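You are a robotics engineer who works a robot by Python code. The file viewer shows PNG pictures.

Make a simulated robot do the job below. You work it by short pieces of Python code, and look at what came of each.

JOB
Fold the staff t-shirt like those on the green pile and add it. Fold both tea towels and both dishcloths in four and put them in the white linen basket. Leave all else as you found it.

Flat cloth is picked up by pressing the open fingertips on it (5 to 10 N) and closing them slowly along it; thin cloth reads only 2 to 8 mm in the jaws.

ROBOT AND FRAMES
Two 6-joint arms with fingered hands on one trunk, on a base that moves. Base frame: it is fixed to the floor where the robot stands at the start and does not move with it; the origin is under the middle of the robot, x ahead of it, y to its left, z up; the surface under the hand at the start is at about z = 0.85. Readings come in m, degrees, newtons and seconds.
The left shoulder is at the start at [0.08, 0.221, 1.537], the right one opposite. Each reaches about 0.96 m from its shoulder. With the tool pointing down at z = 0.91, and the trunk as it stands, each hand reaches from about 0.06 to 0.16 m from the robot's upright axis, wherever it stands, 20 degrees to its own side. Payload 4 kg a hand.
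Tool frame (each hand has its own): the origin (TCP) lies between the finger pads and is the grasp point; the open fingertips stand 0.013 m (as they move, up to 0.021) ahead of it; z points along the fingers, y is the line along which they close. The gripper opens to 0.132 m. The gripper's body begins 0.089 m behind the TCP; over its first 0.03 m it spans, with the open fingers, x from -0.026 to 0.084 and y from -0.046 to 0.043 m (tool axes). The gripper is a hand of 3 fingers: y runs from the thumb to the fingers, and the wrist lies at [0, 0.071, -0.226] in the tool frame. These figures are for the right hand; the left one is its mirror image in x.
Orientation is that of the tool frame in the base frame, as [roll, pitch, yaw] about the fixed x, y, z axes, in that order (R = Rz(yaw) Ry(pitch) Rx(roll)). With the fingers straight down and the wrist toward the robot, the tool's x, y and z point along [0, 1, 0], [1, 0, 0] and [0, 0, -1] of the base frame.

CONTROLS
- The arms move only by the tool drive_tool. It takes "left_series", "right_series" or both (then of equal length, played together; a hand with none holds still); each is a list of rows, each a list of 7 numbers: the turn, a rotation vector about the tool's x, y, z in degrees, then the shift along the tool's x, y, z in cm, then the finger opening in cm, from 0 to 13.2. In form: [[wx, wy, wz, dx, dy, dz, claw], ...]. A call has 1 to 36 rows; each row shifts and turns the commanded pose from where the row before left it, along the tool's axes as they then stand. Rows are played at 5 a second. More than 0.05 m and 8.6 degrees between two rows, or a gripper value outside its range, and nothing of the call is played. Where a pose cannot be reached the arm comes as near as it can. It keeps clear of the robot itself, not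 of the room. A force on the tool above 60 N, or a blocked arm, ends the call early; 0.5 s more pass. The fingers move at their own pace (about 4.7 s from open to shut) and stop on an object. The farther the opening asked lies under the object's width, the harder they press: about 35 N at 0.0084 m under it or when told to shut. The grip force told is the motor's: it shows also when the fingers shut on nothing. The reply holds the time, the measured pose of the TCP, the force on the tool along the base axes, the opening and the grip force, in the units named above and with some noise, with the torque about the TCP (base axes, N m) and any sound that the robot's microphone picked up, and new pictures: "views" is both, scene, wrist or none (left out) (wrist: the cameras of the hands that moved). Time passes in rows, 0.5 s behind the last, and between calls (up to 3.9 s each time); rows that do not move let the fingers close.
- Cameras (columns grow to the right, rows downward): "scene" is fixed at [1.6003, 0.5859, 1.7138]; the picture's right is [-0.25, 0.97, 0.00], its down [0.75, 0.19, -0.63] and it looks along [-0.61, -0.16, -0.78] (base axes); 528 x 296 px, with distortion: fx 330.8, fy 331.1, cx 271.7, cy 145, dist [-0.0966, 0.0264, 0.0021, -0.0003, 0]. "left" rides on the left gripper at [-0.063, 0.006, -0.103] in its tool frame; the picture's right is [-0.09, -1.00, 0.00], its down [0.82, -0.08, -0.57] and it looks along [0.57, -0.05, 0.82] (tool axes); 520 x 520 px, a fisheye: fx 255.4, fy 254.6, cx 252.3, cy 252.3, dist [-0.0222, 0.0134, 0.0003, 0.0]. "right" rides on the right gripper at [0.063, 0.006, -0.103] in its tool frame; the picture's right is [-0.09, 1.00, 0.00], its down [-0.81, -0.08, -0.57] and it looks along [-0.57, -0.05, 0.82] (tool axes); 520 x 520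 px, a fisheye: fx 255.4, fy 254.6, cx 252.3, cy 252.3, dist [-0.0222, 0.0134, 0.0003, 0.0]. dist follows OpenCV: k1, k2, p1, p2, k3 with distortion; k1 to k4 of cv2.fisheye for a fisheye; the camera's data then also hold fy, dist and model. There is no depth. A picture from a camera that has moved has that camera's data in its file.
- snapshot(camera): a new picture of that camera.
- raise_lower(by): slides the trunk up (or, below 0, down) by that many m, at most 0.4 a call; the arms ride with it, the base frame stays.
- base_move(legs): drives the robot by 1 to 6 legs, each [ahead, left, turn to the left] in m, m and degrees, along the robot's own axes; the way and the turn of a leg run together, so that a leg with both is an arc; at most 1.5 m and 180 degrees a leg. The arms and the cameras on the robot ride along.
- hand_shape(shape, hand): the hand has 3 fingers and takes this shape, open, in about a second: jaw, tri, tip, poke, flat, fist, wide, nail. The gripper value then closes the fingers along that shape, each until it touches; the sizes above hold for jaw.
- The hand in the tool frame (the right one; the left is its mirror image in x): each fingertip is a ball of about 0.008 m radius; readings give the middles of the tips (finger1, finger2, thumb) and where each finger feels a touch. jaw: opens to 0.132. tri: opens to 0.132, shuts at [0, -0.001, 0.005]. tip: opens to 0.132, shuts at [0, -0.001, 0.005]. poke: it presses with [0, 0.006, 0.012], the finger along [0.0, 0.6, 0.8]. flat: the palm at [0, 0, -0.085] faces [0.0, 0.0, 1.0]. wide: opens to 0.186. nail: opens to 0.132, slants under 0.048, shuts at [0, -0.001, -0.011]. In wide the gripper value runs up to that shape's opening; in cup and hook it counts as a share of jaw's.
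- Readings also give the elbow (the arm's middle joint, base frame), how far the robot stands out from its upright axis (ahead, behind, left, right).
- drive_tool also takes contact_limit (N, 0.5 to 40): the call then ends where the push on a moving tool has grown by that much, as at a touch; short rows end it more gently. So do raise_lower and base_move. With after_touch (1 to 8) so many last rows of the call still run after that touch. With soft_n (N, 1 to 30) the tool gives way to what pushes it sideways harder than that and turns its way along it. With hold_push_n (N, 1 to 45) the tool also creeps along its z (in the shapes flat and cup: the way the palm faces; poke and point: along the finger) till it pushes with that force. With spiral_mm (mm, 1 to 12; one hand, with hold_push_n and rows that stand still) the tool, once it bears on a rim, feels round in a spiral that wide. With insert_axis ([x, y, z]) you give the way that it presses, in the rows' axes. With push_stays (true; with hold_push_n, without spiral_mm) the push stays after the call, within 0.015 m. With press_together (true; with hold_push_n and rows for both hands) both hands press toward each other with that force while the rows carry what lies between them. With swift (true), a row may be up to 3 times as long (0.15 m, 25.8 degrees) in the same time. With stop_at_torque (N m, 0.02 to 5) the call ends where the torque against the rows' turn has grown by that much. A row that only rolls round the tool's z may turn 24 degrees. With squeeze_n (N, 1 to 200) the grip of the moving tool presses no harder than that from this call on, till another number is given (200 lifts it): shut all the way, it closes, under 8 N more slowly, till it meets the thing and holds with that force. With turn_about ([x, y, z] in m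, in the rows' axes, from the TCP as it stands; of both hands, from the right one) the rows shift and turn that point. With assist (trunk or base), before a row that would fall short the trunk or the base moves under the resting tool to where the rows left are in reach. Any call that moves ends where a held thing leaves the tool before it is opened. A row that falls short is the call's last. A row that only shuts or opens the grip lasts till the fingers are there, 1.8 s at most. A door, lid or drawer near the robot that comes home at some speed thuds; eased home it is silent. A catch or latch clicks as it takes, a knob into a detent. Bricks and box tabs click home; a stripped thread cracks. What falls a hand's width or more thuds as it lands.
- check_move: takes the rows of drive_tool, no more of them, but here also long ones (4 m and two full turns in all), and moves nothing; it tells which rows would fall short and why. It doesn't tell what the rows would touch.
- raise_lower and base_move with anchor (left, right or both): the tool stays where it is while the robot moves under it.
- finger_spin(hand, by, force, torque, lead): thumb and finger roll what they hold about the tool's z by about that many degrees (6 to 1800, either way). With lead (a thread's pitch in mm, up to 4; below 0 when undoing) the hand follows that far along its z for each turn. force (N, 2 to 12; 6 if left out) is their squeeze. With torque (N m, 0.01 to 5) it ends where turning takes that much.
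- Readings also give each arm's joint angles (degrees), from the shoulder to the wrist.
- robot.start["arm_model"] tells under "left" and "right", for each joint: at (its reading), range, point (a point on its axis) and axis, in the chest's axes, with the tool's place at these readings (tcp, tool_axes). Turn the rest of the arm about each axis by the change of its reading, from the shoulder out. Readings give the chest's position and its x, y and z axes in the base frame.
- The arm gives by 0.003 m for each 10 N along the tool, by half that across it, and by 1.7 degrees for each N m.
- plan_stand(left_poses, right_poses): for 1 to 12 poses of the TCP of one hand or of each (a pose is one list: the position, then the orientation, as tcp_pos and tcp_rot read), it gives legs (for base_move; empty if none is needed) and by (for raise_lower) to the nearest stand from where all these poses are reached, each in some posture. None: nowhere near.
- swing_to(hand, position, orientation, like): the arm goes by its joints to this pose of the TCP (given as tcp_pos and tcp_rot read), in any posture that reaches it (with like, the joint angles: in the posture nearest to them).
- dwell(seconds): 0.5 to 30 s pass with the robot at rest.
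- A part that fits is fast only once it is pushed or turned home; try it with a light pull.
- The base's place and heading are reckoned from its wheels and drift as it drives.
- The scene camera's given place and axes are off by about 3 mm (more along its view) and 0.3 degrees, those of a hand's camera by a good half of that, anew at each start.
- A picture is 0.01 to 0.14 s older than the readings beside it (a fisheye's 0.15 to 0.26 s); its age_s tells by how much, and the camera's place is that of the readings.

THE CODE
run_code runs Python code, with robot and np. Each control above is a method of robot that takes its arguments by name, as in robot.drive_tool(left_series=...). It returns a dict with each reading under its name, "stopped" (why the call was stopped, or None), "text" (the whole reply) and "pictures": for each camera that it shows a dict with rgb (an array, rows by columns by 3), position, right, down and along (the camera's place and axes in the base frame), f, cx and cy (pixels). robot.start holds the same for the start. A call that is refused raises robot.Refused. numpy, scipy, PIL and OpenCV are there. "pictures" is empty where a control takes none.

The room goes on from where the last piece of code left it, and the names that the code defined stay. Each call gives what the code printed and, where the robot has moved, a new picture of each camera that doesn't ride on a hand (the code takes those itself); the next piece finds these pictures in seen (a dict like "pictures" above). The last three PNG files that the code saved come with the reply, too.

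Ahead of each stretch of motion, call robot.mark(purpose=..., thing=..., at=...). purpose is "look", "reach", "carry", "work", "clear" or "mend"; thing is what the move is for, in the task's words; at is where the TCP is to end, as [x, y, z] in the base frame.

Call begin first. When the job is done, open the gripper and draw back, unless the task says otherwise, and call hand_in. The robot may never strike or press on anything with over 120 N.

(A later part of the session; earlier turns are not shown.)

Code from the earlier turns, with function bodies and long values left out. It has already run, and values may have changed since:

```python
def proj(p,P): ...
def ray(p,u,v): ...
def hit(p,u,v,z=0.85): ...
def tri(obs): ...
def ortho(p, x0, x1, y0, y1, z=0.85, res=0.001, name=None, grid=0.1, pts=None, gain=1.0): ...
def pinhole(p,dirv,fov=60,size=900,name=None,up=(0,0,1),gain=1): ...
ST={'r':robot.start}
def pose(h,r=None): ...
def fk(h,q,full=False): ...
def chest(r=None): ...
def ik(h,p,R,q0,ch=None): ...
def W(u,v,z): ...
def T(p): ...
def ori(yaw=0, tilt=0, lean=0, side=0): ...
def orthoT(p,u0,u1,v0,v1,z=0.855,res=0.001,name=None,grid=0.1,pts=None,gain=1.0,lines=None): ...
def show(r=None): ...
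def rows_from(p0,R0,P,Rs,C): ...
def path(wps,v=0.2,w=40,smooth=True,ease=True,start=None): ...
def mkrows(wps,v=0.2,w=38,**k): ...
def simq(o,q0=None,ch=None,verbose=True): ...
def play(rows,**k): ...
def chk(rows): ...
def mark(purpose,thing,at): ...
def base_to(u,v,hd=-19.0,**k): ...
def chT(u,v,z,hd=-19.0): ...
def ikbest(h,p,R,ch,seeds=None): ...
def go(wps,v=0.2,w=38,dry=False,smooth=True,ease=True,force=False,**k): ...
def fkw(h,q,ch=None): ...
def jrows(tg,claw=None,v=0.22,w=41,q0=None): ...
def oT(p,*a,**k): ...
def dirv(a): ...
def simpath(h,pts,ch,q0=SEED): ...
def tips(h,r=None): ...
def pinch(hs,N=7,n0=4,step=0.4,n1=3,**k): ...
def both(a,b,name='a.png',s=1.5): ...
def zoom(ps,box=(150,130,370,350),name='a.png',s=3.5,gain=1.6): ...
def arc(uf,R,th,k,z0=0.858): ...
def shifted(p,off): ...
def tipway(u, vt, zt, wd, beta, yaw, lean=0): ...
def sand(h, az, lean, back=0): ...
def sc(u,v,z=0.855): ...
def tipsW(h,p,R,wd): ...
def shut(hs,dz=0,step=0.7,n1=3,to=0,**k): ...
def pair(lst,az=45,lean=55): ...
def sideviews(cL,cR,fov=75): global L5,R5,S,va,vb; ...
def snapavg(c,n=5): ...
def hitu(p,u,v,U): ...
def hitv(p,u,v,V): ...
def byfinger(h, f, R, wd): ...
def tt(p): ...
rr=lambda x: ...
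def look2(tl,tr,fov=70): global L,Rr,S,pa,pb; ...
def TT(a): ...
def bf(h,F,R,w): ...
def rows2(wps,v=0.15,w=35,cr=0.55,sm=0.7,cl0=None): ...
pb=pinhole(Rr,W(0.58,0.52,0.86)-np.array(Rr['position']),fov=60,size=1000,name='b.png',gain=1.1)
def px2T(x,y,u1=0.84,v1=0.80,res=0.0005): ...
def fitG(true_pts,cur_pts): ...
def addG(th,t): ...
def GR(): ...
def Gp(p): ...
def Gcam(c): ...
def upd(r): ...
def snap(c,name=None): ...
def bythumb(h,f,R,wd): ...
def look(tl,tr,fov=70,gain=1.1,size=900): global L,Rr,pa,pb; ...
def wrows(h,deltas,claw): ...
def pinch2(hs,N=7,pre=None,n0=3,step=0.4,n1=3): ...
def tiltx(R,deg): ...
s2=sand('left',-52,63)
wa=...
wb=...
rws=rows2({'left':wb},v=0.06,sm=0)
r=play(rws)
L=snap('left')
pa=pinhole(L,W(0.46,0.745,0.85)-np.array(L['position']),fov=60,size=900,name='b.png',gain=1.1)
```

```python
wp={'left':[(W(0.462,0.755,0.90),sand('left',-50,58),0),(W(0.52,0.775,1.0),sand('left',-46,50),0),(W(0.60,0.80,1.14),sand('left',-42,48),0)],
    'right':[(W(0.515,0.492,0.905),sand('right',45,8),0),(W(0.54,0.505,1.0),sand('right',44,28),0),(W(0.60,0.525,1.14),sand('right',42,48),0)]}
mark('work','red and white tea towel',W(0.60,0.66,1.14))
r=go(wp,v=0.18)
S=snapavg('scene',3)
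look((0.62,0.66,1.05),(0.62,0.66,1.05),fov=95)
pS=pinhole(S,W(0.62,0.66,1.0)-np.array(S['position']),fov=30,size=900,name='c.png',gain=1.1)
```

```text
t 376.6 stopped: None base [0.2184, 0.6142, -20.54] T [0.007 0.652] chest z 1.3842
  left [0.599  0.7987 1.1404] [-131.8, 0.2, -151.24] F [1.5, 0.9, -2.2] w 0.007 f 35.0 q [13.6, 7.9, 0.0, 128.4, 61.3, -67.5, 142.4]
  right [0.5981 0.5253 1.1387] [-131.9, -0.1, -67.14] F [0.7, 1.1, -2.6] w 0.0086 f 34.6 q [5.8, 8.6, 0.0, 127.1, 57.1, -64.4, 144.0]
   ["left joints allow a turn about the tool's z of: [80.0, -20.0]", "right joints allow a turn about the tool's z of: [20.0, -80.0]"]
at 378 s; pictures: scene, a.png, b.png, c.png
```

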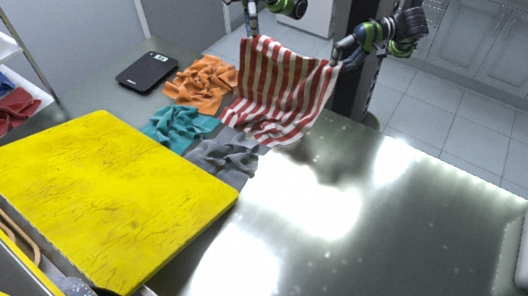

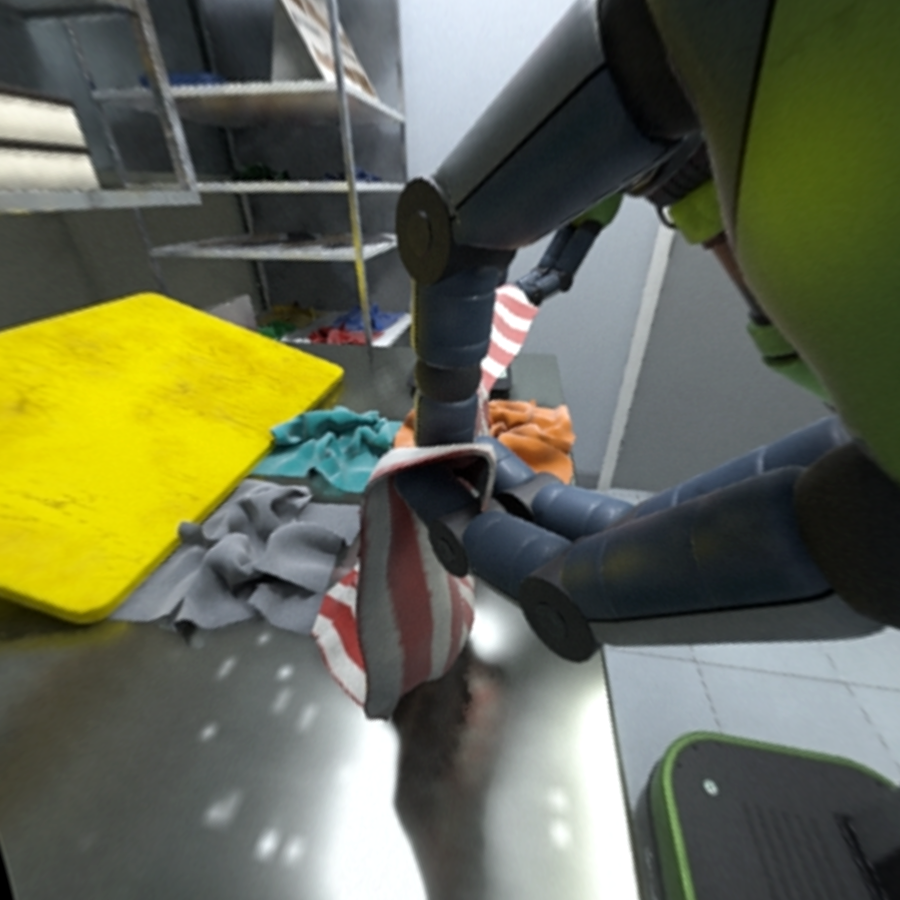

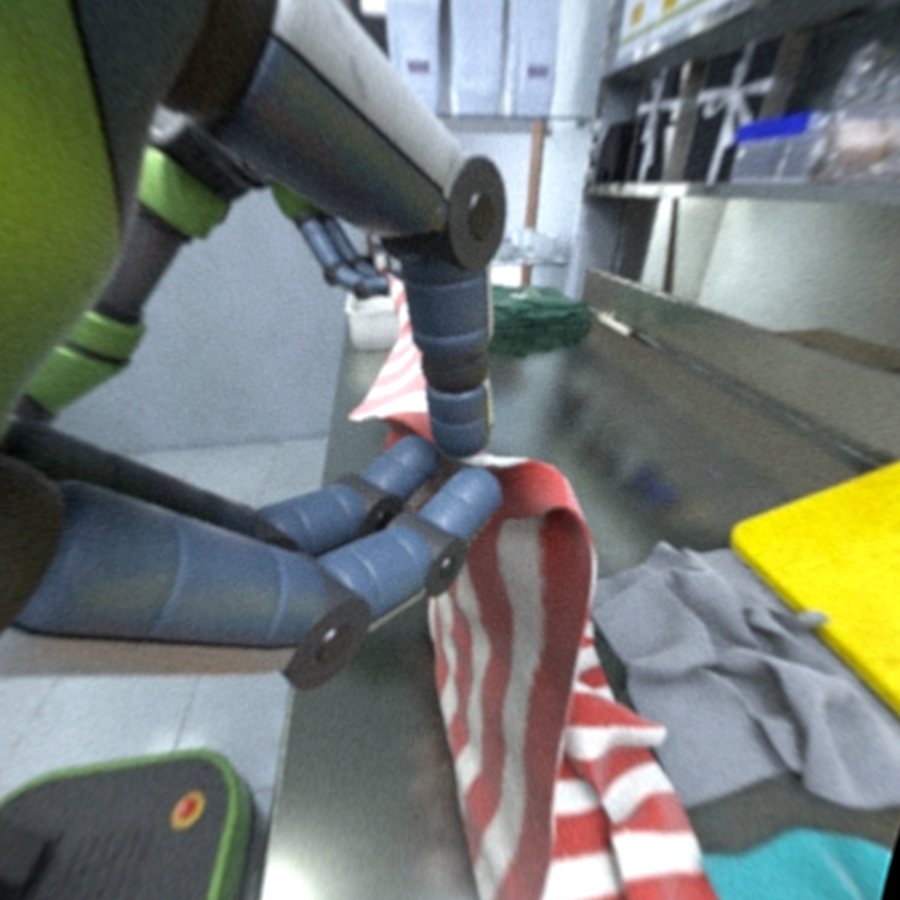

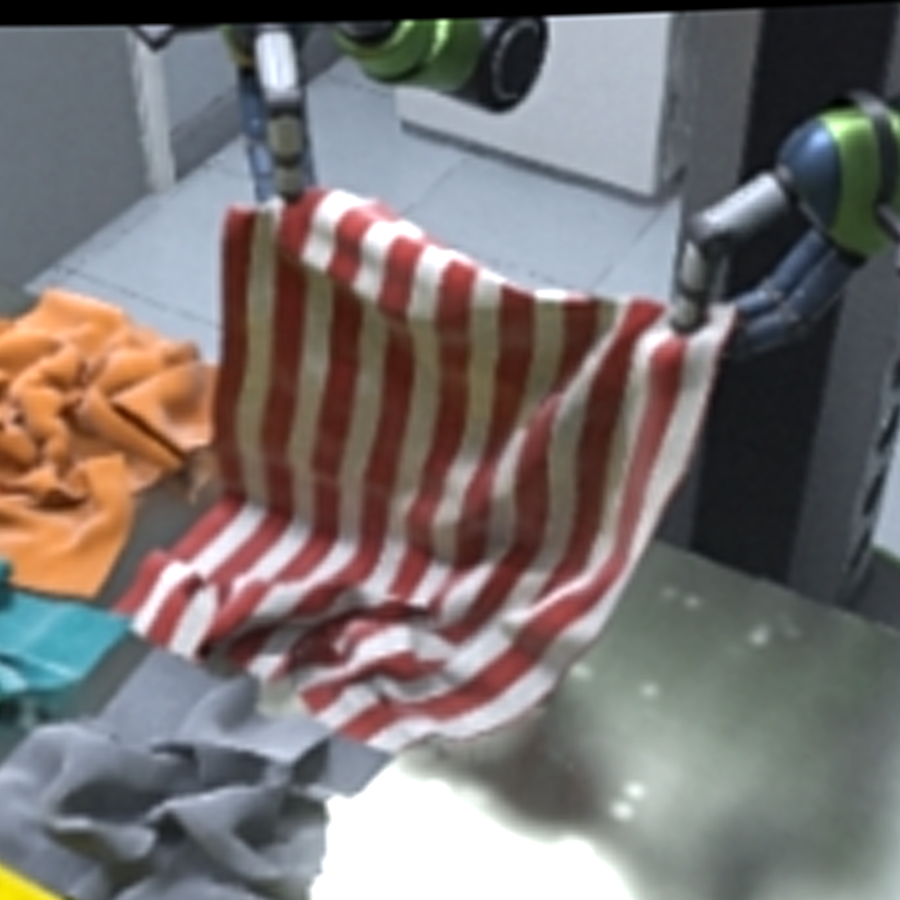

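```python
qL=ST['r']['left_joint angles']; qR=ST['r']['right_joint angles']
for cz in (1.384,1.47):
    print('cz',cz)
    simpath('left',[(W(0.60,1.11,1.30),sand('left',-42,58)),(W(0.56,1.11,1.36),sand('left',-42,65)),(W(0.52,1.11,1.33),sand('left',-45,65)),(W(0.66,1.11,1.21),sand('left',-42,50)),(W(0.84,1.11,1.07),sand('left',-42,35)),(W(0.70,1.11,0.97),sand('left',-45,28)),(W(0.59,1.11,0.875),sand('left',-45,20))],chT(0.02,0.95,cz),qL)
```

```text
cz 1.384
   left [0.6, 1.11, 1.3] [15, 23, 0, 134, 62, -71, 161] 0.0
   left [0.56, 1.11, 1.36] [18, 26, 0, 142, 64, -69, 169] 0.0
   left [0.52, 1.11, 1.33] [22, 18, 0, 146, 71, -70, 165] 0.0
   left [0.66, 1.11, 1.21] [12, 22, 0, 121, 60, -69, 149] 0.0
   left [0.84, 1.11, 1.07] [6, 41, 0, 69, 57, -59, 126] 0.0
   left [0.7, 1.11, 0.97] [7, 19, 0, 93, 52, -67, 128] 0.0
   left [0.59, 1.11, 0.875] [6, 3, 0, 102, 47, -66, 125] 0.0
cz 1.47
   left [0.6, 1.11, 1.3] [15, 11, 0, 131, 68, -64, 146] 0.0
   left [0.56, 1.11, 1.36] [18, 11, 0, 140, 71, -63, 152] 0.0
   left [0.52, 1.11, 1.33] [22, 3, 0, 143, 79, -65, 146] 0.0
   left [0.66, 1.11, 1.21] [12, 13, 0, 116, 65, -63, 135] 0.0
   left [0.84, 1.11, 1.07] [6, 39, 0, 59, 64, -53, 113] 0.0
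   left [0.7, 1.11, 0.97] [7, 17, 0, 81, 58, -59, 115] 0.0
   left [0.59, 1.11, 0.875] [6, 2, 0, 88, 53, -57, 113] 0.0
at 378 s; pictures: none, as the robot has not moved
```

```python
wp={'left':[(W(0.61,0.805,1.26),sand('left',-43,57),0),(W(0.585,0.805,1.355),sand('left',-44,66),0)],
    'right':[(W(0.61,0.512,1.26),sand('right',43,57),0),(W(0.585,0.505,1.355),sand('right',44,66),0)]}
mark('work','red and white tea towel',W(0.585,0.655,1.355))
r=go(wp,v=0.2)
S=snapavg('scene',2)
pS=pinhole(S,W(0.6,0.66,1.05)-np.array(S['position']),fov=35,size=800,name='a.png',gain=1.1)
```

```text
t 379.5 stopped: None base [0.2184, 0.6142, -20.54] T [0.007 0.652] chest z 1.3841
  left [0.5855 0.8009 1.3553] [-114.3, 0.0, -152.74] F [-1.2, -9.7, -2.8] w 0.006 f 35.4 q [17.9, 26.8, 0.0, 137.1, 65.1, -66.7, 164.8]
  right [0.5851 0.5089 1.3555] [-114.1, 0.1, -64.64] F [4.0, 11.1, -3.7] w 0.0084 f 34.8 q [12.4, 27.5, 0.0, 135.2, 63.9, -65.5, 163.8]
   ["left joints allow a turn about the tool's z of: [90.0, 0.0]", "right joints allow a turn about the tool's z of: [0.0, -90.0]"]
at 380 s; pictures: scene, a.png
```

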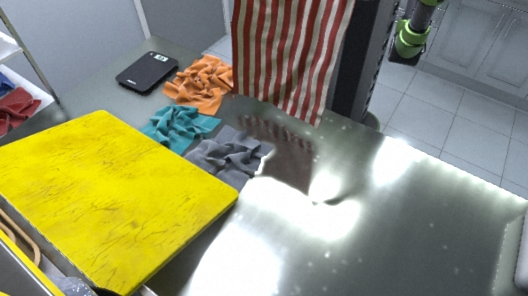

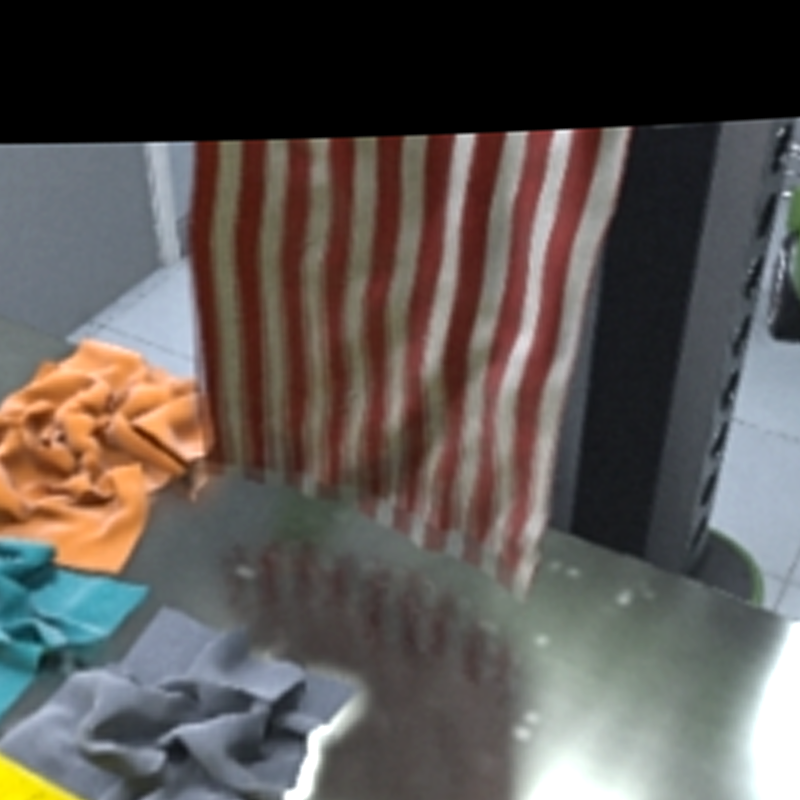

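```python
r=play({'left':wrows('left',[(0,-0.004,0)]*2,0),'right':wrows('right',[(0,0.004,0)]*2,0)}); show(r)
mark('carry','red and white tea towel',W(0.61,0.96,1.355))
r=base_to(0.04,0.96)
S=snapavg('scene',1)
pS=pinhole(S,W(0.62,0.96,1.0)-np.array(S['position']),fov=40,size=900,name='a.png',gain=1.0)
look((0.64,0.96,1.0),(0.64,0.96,1.0),fov=90) if False else None
```

```text
t 384.7 stopped: None base [0.2184, 0.6142, -20.54] T [0.007 0.652] chest z 1.3842
  left [0.5853 0.7961 1.3551] [-114.3, 0.0, -152.54] F [1.6, -0.1, -2.6] w 0.006 f 34.7 q [17.0, 26.6, 0.0, 137.5, 64.0, -66.5, 165.1]
  right [0.5859 0.5132 1.3547] [-114.1, 0.0, -64.84] F [0.3, 2.6, -3.4] w 0.0084 f 35.2 q [11.6, 27.3, 0.0, 135.3, 63.1, -65.2, 163.7]
   ["left joints allow a turn about the tool's z of: [90.0, 0.0]", "right joints allow a turn about the tool's z of: [0.0, -90.0]"]
t 387.6 stopped: None base [0.3505, 0.8943, -19.04] T [0.04 0.96] chest z 1.3841
  left [0.6156 1.1256 1.3544] [-114.3, 0.0, -150.84] F [1.5, -0.1, -2.7] w 0.006 f 34.6 q [17.1, 26.5, 0.0, 137.5, 64.0, -66.5, 165.0]
  right [0.6249 0.8422 1.3557] [-114.1, -0.1, -63.14] F [1.1, 2.3, -3.5] w 0.0084 f 35.1 q [11.6, 27.4, 0.0, 135.3, 63.1, -65.3, 163.9]
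at 388 s; pictures: scene, a.png
```

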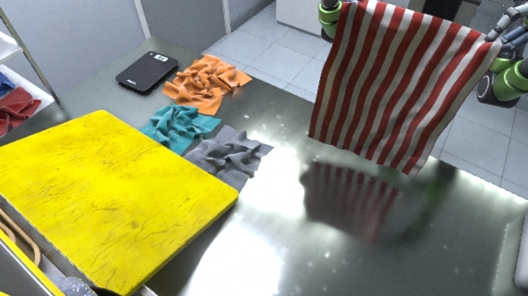

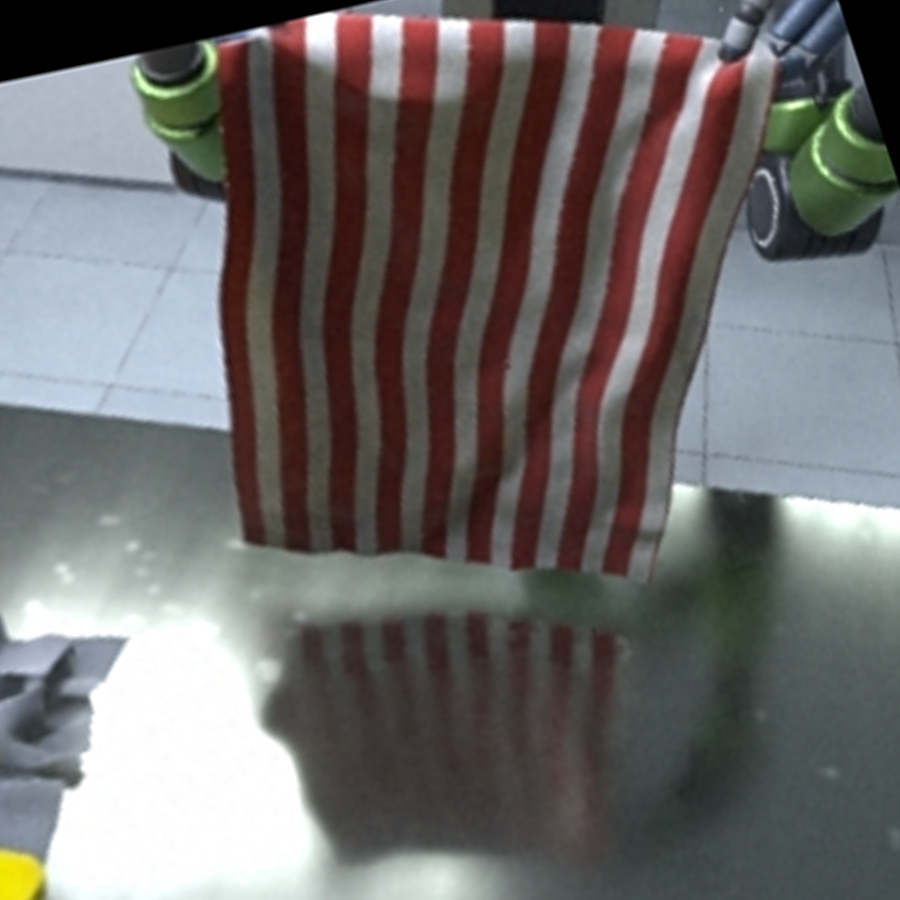

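```python
S=snapavg('scene',2)
pS=pinhole(S,W(0.62,0.96,1.0)-np.array(S['position']),fov=40,size=900,name='c.png',gain=1.0)
look((0.64,0.98,0.95),(0.64,0.98,0.95),fov=70)
```

```text
at 389 s; pictures: c.png, a.png, b.png
```

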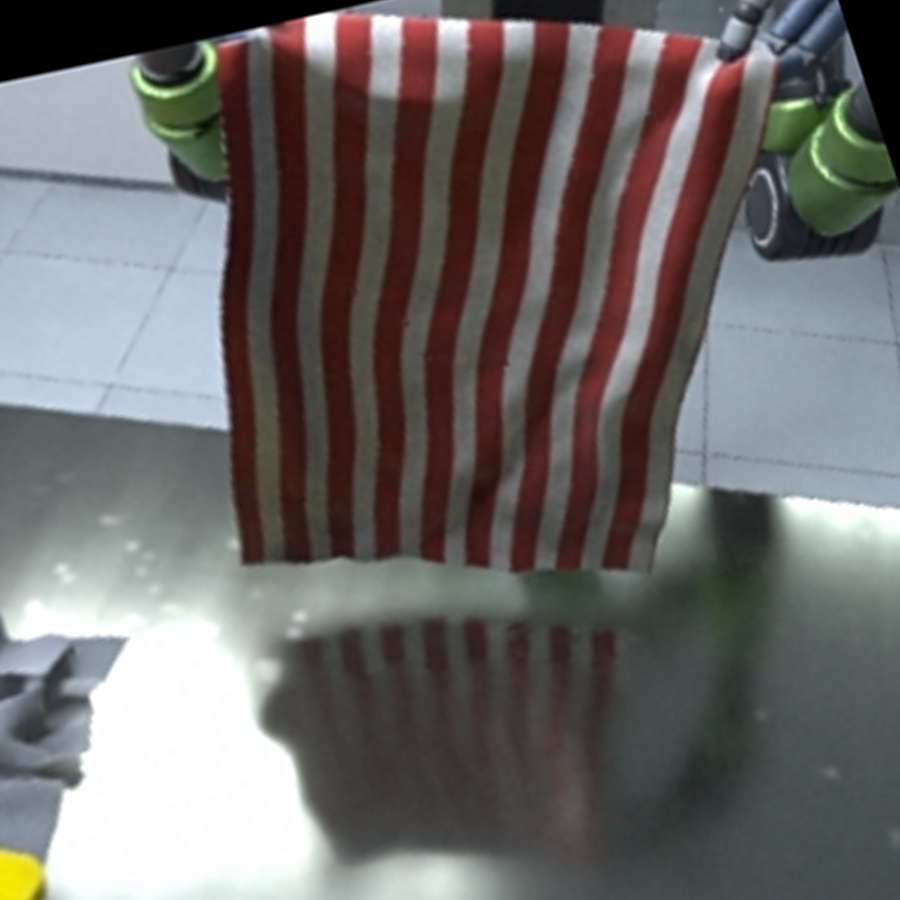

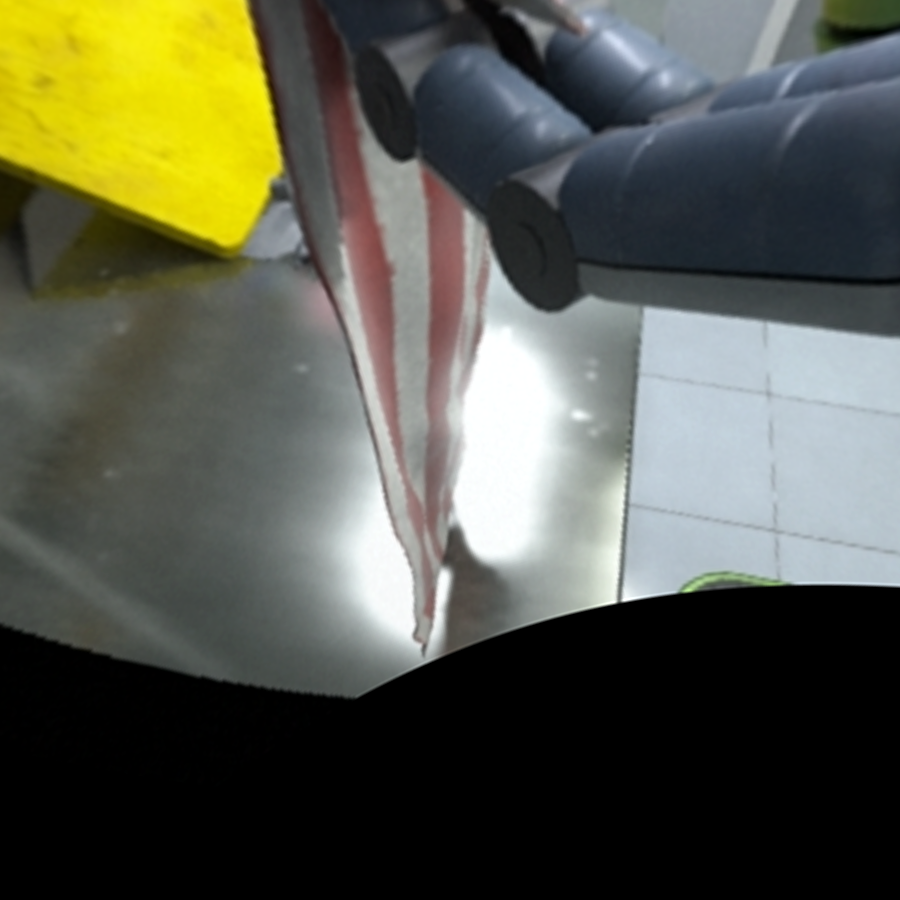

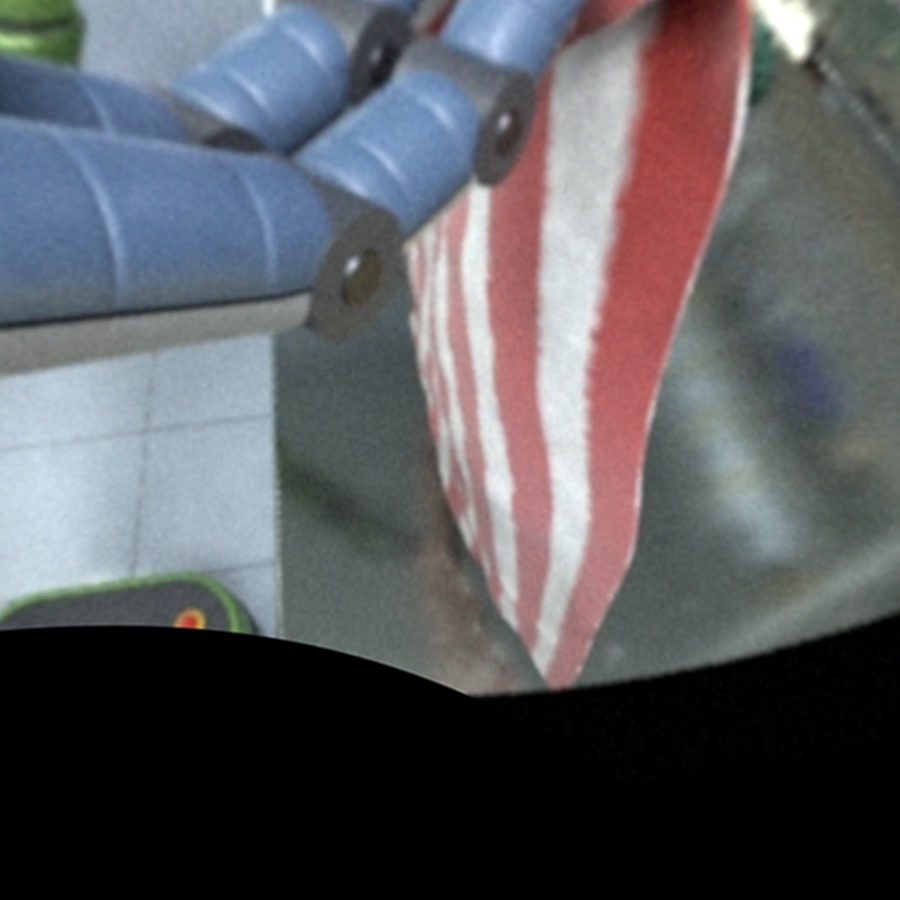

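```python
for obs in ([(pS,651,571),(pa,424,655)],[(pS,244,564),(pb,566,690)]):
    p,e=tri(obs); print(tt(p),np.round(e,0).tolist())
print('thumb L proj',proj(pS,W(*tips('left')[2])))
print('edge L',tt(hit(pa,640,310,0.85)),tt(hit(pa,620,598,0.85)),'edge R',tt(hit(pb,273,340,0.85)),tt(hit(pb,281,635,0.85)))
```

```text
[0.63  1.132 0.894] [[-4.0, -2.0], [-3.0, 5.0]]
[0.695 0.796 0.912] [[-1.0, 0.0], [-1.0, -1.0]]
thumb L proj [723.37616799  54.45076176]
edge L [0.482 0.7   0.85 ] [0.478 1.037 0.85 ] edge R [0.48  1.201 0.85 ] [0.482 0.882 0.85 ]
at 389 s; pictures: none, as the robot has not moved
```

```python
def pair(u,vc,z,az,lean,sp=0.282,du=0.0,dz=0.0):
    return (W(u,vc+sp/2,z),sand('left',-az,lean),0),(W(u+du,vc-sp/2,z+dz),sand('right',az,lean),0)
def pairs(lst,**k):
    ps=[pair(*x,**k) for x in lst]
    return {'left':[p[0] for p in ps],'right':[p[1] for p in ps]}
wp=pairs([(0.575,1.03,1.335,44,65),(0.570,1.045,1.305,44,63),(0.61,1.05,1.265,43,58),(0.71,1.05,1.18,42,48),(0.81,1.05,1.11,42,38),(0.885,1.05,1.075,42,32)],du=-0.005,dz=-0.004)
rws=rows2(wp,v=[0.08,0.08,0.1,0.15,0.15,0.12],sm=1.0); c=chk(rws); print(len(rws['left']))
```

```text
every row is in reach
left fingertips at the last pose, as now bent (base frame): [[1.248, 0.892, 1.07], [1.227, 0.881, 1.069], [1.241, 0.881, 1.078]]
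right fingertips at the last pose, as now bent (base frame): [[1.154, 0.602, 1.064], [1.145, 0.624, 1.065], [1.161, 0.619, 1.075]]
23
at 389 s; pictures: scene
```

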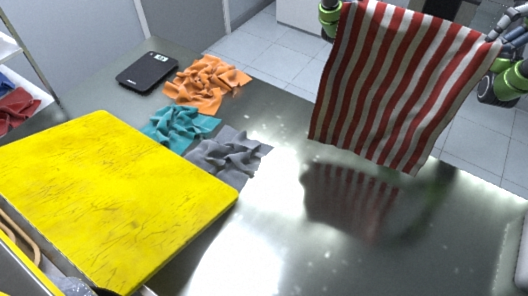

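```python
mark('work','red and white tea towel',W(0.885,1.05,1.075))
r=play(rws); show(r)
S=snapavg('scene',2); L=snap('left'); Rr=snap('right')
orthoT(L,0.46,1.0,0.75,1.35,z=0.852,res=0.0007,name='a.png',grid=0.05)
orthoT(Rr,0.46,1.0,0.75,1.35,z=0.852,res=0.0007,name='b.png',grid=0.05)
```

```text
t 395.1 stopped: None base [0.3505, 0.8943, -19.04] T [0.04 0.96] chest z 1.3842
  left [0.885  1.19   1.0757] [-147.8, 0.1, -151.04] F [0.9, 0.0, -1.4] w 0.006 f 35.1 q [11.4, 47.7, 0.0, 60.7, 58.6, -63.7, 121.5]
  right [0.8799 0.9081 1.0713] [-148.0, 0.0, -67.24] F [0.3, 1.6, -1.8] w 0.0084 f 35.7 q [-4.2, 44.3, 0.0, 66.4, 46.4, -53.2, 134.6]
   ["left joints allow a turn about the tool's z of: [50.0, -30.0]", "right joints allow a turn about the tool's z of: [20.0, -80.0]"]
at 395 s; pictures: scene, a.png, b.png
```

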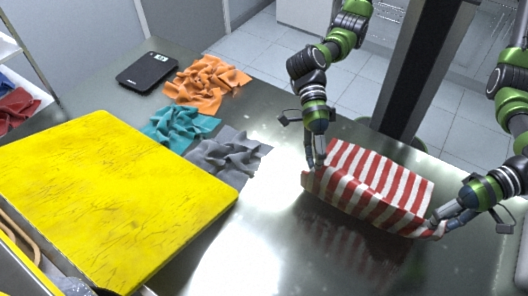

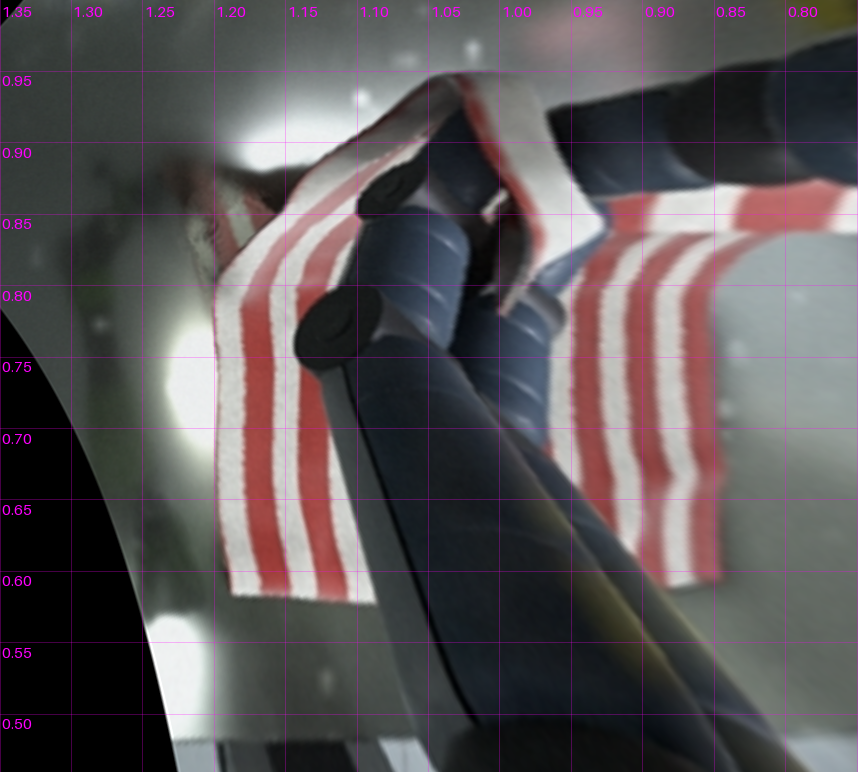

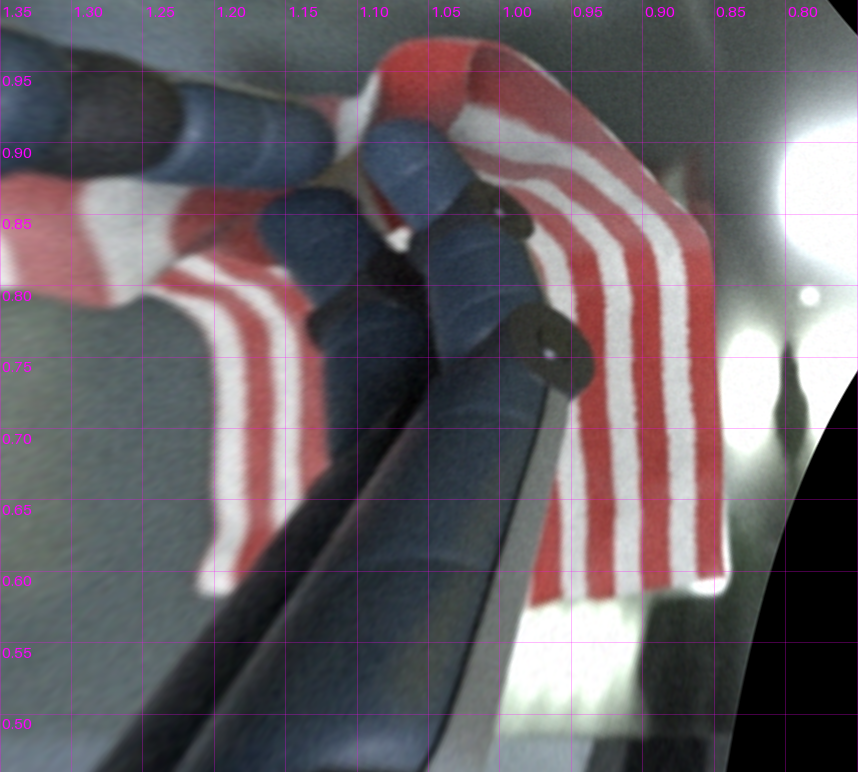

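```python
def LR(l,r): return {'left':[(W(u,v,z),sand('left',-a,ln),0) for u,v,z,a,ln in l],'right':[(W(u,v,z),sand('right',a,ln),0) for u,v,z,a,ln in r]}
wp=LR([(0.835,1.184,1.07,42,32),(0.76,1.179,1.015,43,30),(0.68,1.176,0.95,44,28),(0.605,1.175,0.90,45,26)],
      [(0.838,0.902,1.065,42,32),(0.77,0.897,1.01,43,28),(0.692,0.894,0.948,44,22),(0.618,0.893,0.90,45,16)])
mark('work','red and white tea towel',W(0.61,1.035,0.90))
r=go(wp,v=0.14)
S=snapavg('scene',2)
look((0.62,1.17,0.87),(0.63,0.89,0.87),fov=80)
orthoT(S,0.46,1.0,0.75,1.35,z=0.855,res=0.0007,name='o.png',grid=0.05)
```

```text
t 398.5 stopped: None base [0.3505, 0.8943, -19.04] T [0.04 0.96] chest z 1.3842
  left [0.6039 1.1746 0.9011] [-154.3, -0.3, -153.74] F [1.3, -0.7, -1.1] w 0.006 f 35.0 q [15.9, 1.1, 0.0, 106.2, 56.6, -72.4, 119.1]
  right [0.6175 0.8924 0.8998] [-163.9, -0.2, -63.84] F [0.7, 2.8, -1.2] w 0.0084 f 34.6 q [-8.2, 5.4, 0.0, 105.0, 33.4, -64.5, 141.3]
   ["left joints allow a turn about the tool's z of: [70.0, -40.0]", "right joints allow a turn about the tool's z of: [20.0, -80.0]"]
at 399 s; pictures: scene, a.png, b.png, o.png
```

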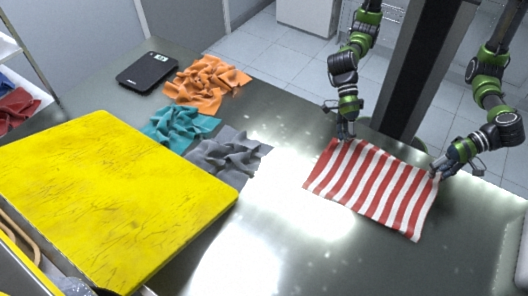

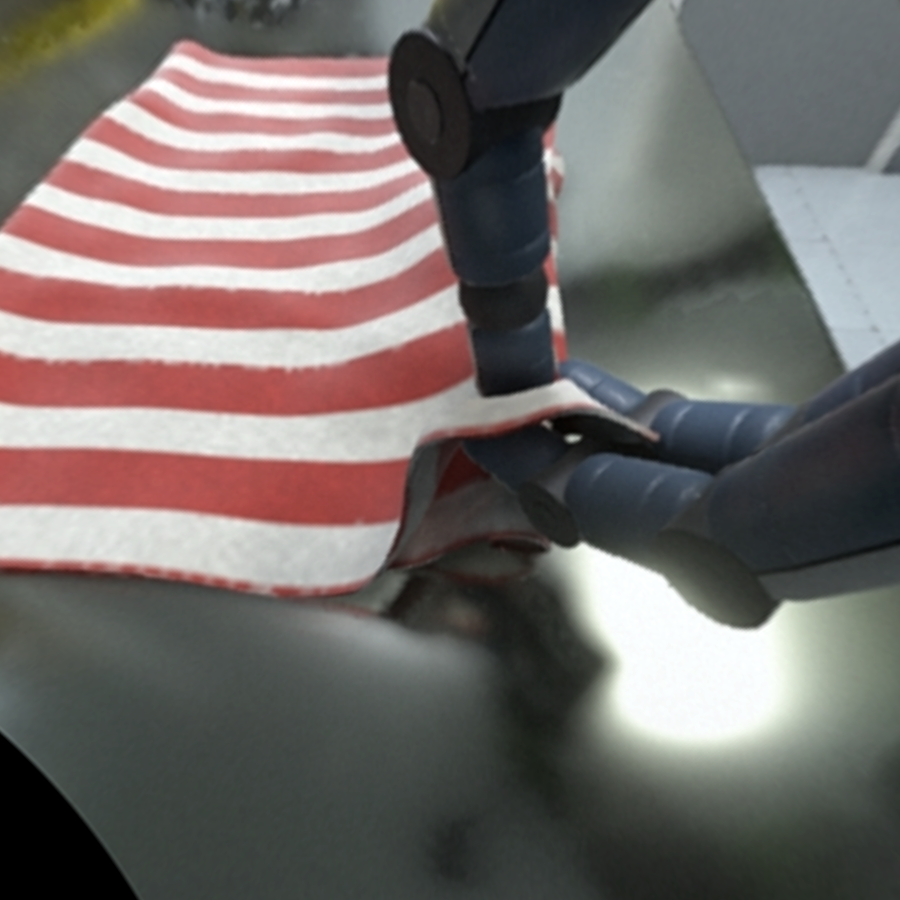

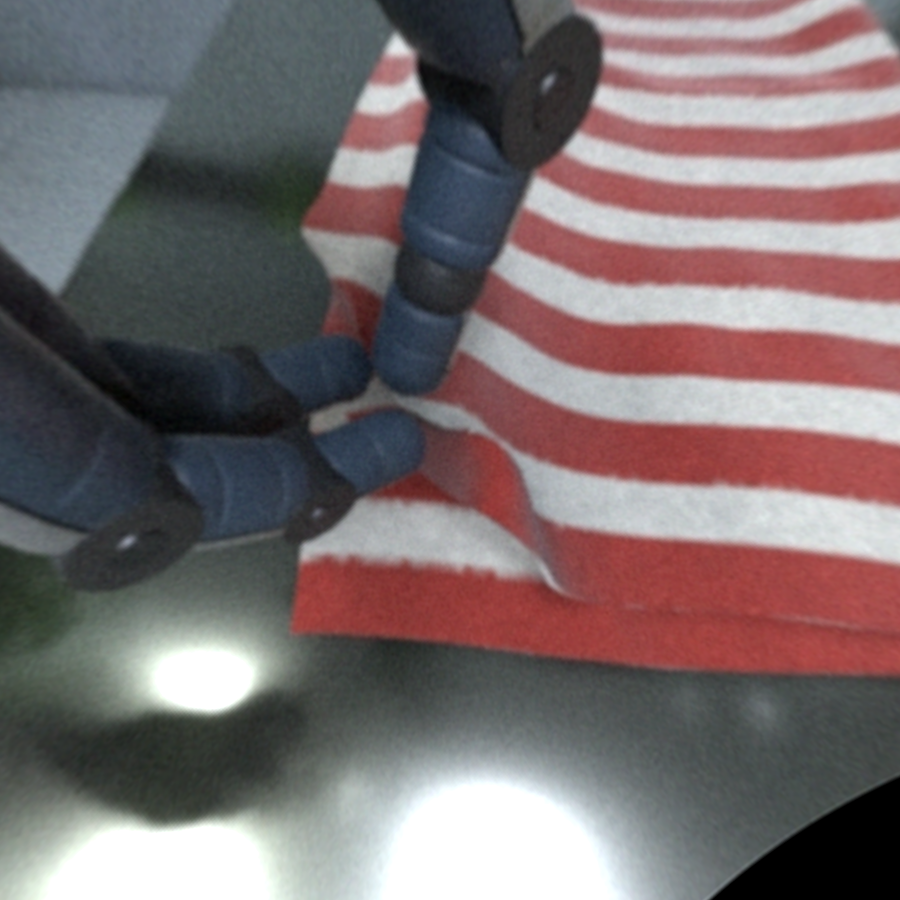

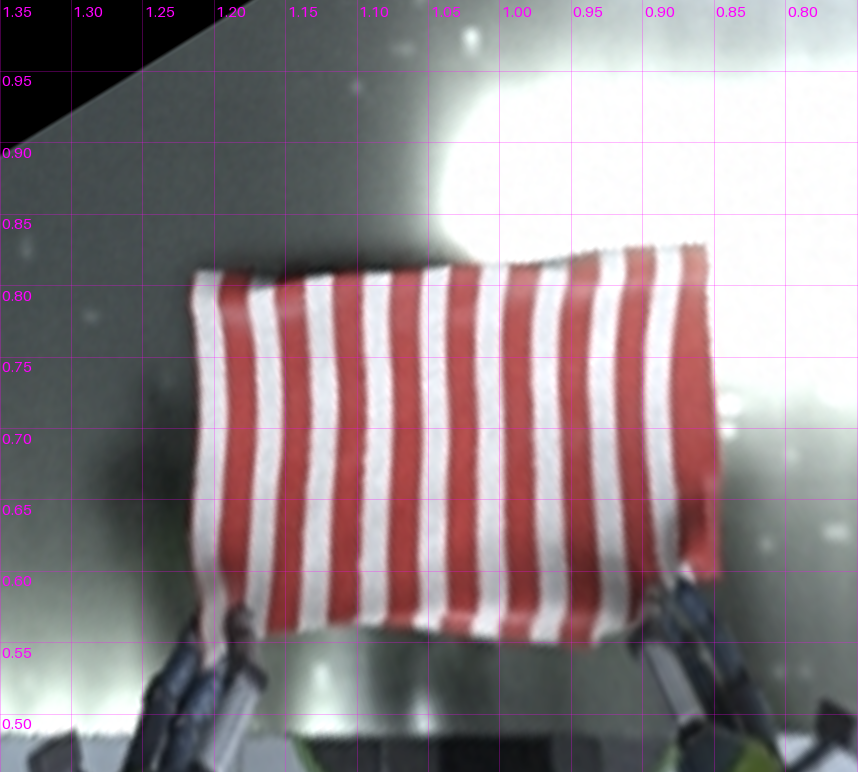

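```python
print('L edge',[rr(hitv(pa,x,y,1.198)) for x,y in [(385,572),(405,510),(420,442),(480,435),(570,408),(660,440)]], 'touch',tt(hit(pa,330,595,0.855)))
print('lower L corner',[tt(hit(pa,548,545,z)) for z in (0.852,0.86)])
print('R lower corner',tt(hit(pb,293,632,0.852)),'R top edge touch',tt(hit(pb,570,597,0.855)))
print('mid edge',[tt(hit(pb,302,230,z)) for z in (0.86,0.87,0.88)])
orthoT(L,0.5,0.9,0.95,1.3,z=0.854,res=0.0005,name='a.png',grid=0.02)
orthoT(Rr,0.5,0.9,0.78,1.13,z=0.854,res=0.0005,name='b.png',grid=0.02)
```

```text
L edge [[0.636, 1.198, 0.849], [0.628, 1.198, 0.886], [0.623, 1.198, 0.912], [0.613, 1.198, 0.916], [0.599, 1.198, 0.924], [0.582, 1.198, 0.917]] touch [0.648 1.208 0.855]
lower L corner [array([0.591, 1.188, 0.852]), array([0.592, 1.192, 0.86 ])]
R lower corner [0.594 0.842 0.852] R top edge touch [0.665 0.858 0.855]
mid edge [array([0.566, 0.98 , 0.86 ]), array([0.571, 0.969, 0.87 ]), array([0.576, 0.957, 0.88 ])]
at 399 s; pictures: a.png, b.png
```

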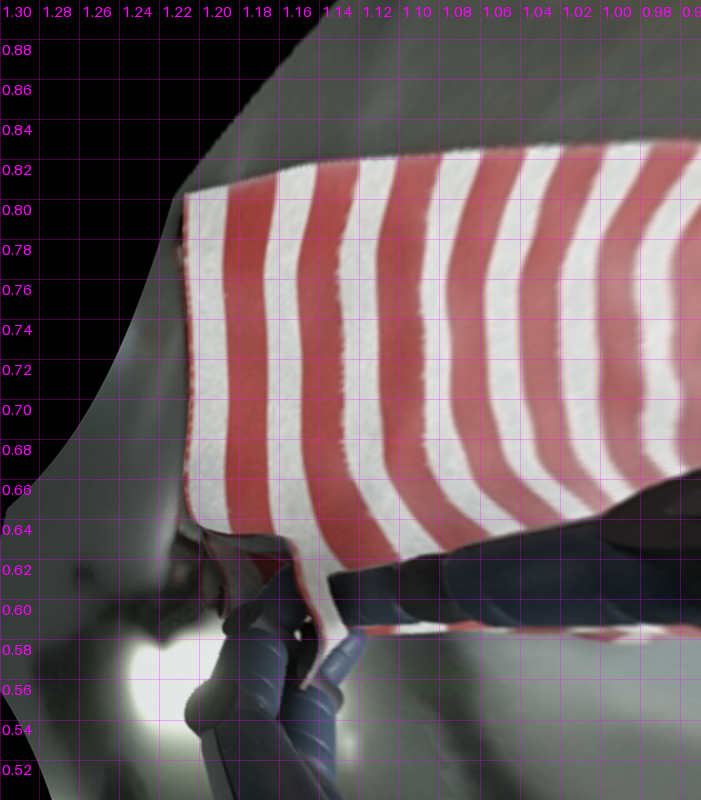

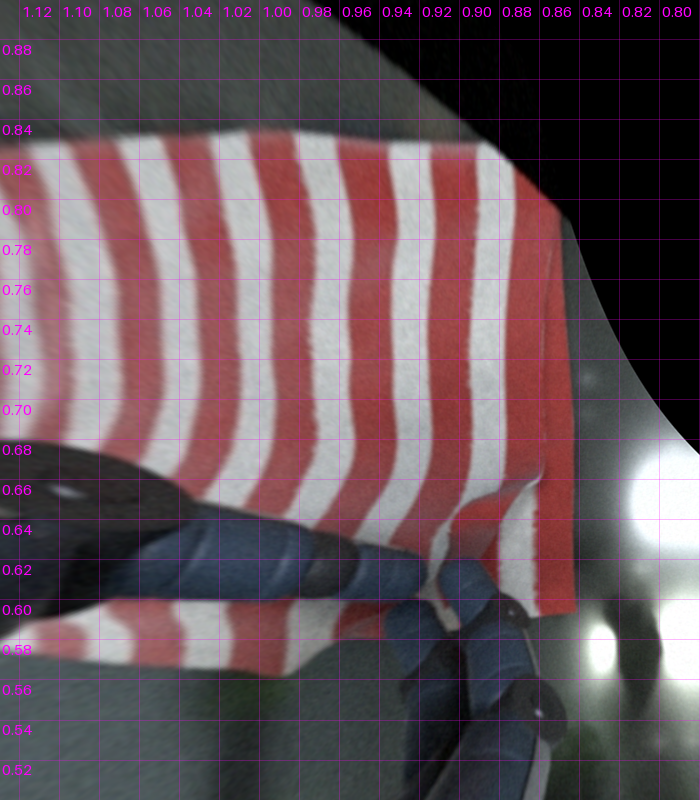

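```python
wp=LR([(0.68,1.176,0.965,44,28),(0.77,1.178,1.04,43,30),(0.845,1.178,1.060,42,32),(0.822,1.176,1.048,42,32),(0.76,1.175,0.995,43,30),(0.69,1.174,0.932,44,27),(0.635,1.174,0.886,45,25)],
      [(0.69,0.894,0.96,44,22),(0.775,0.896,1.032,43,28),(0.847,0.896,1.050,42,32),(0.825,0.894,1.038,42,32),(0.768,0.893,0.99,43,27),(0.70,0.892,0.93,44,20),(0.645,0.892,0.888,45,13)])
rws=rows2(wp,v=[0.16,0.18,0.14,0.1,0.16,0.16,0.12],sm=0.6); print(len(rws['left']))
mark('mend','red and white tea towel',W(0.64,1.033,0.887))
r=play(rws); show(r)
S=snapavg('scene',2)
look((0.63,1.17,0.87),(0.64,0.89,0.87),fov=80)
orthoT(S,0.46,1.0,0.75,1.35,z=0.855,res=0.0007,name='o.png',grid=0.05)
```

```text
20
t 403.1 stopped: None base [0.3505, 0.8943, -19.04] T [0.04 0.96] chest z 1.3842
  left [0.6355 1.1742 0.8862] [-154.8, 0.5, -154.04] F [0.7, -1.0, -0.6] w 0.006 f 35.1 q [14.4, 5.2, 0.0, 99.0, 56.4, -69.6, 116.7]
  right [0.645  0.8921 0.8878] [-167.0, 0.2, -64.04] F [1.1, 1.9, -0.7] w 0.0084 f 34.7 q [-8.4, 10.6, 0.0, 97.5, 31.8, -64.9, 141.4]
   ["left joints allow a turn about the tool's z of: [70.0, -40.0]", "right joints allow a turn about the tool's z of: [20.0, -80.0]"]
at 403 s; pictures: scene, a.png, b.png, o.png
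```

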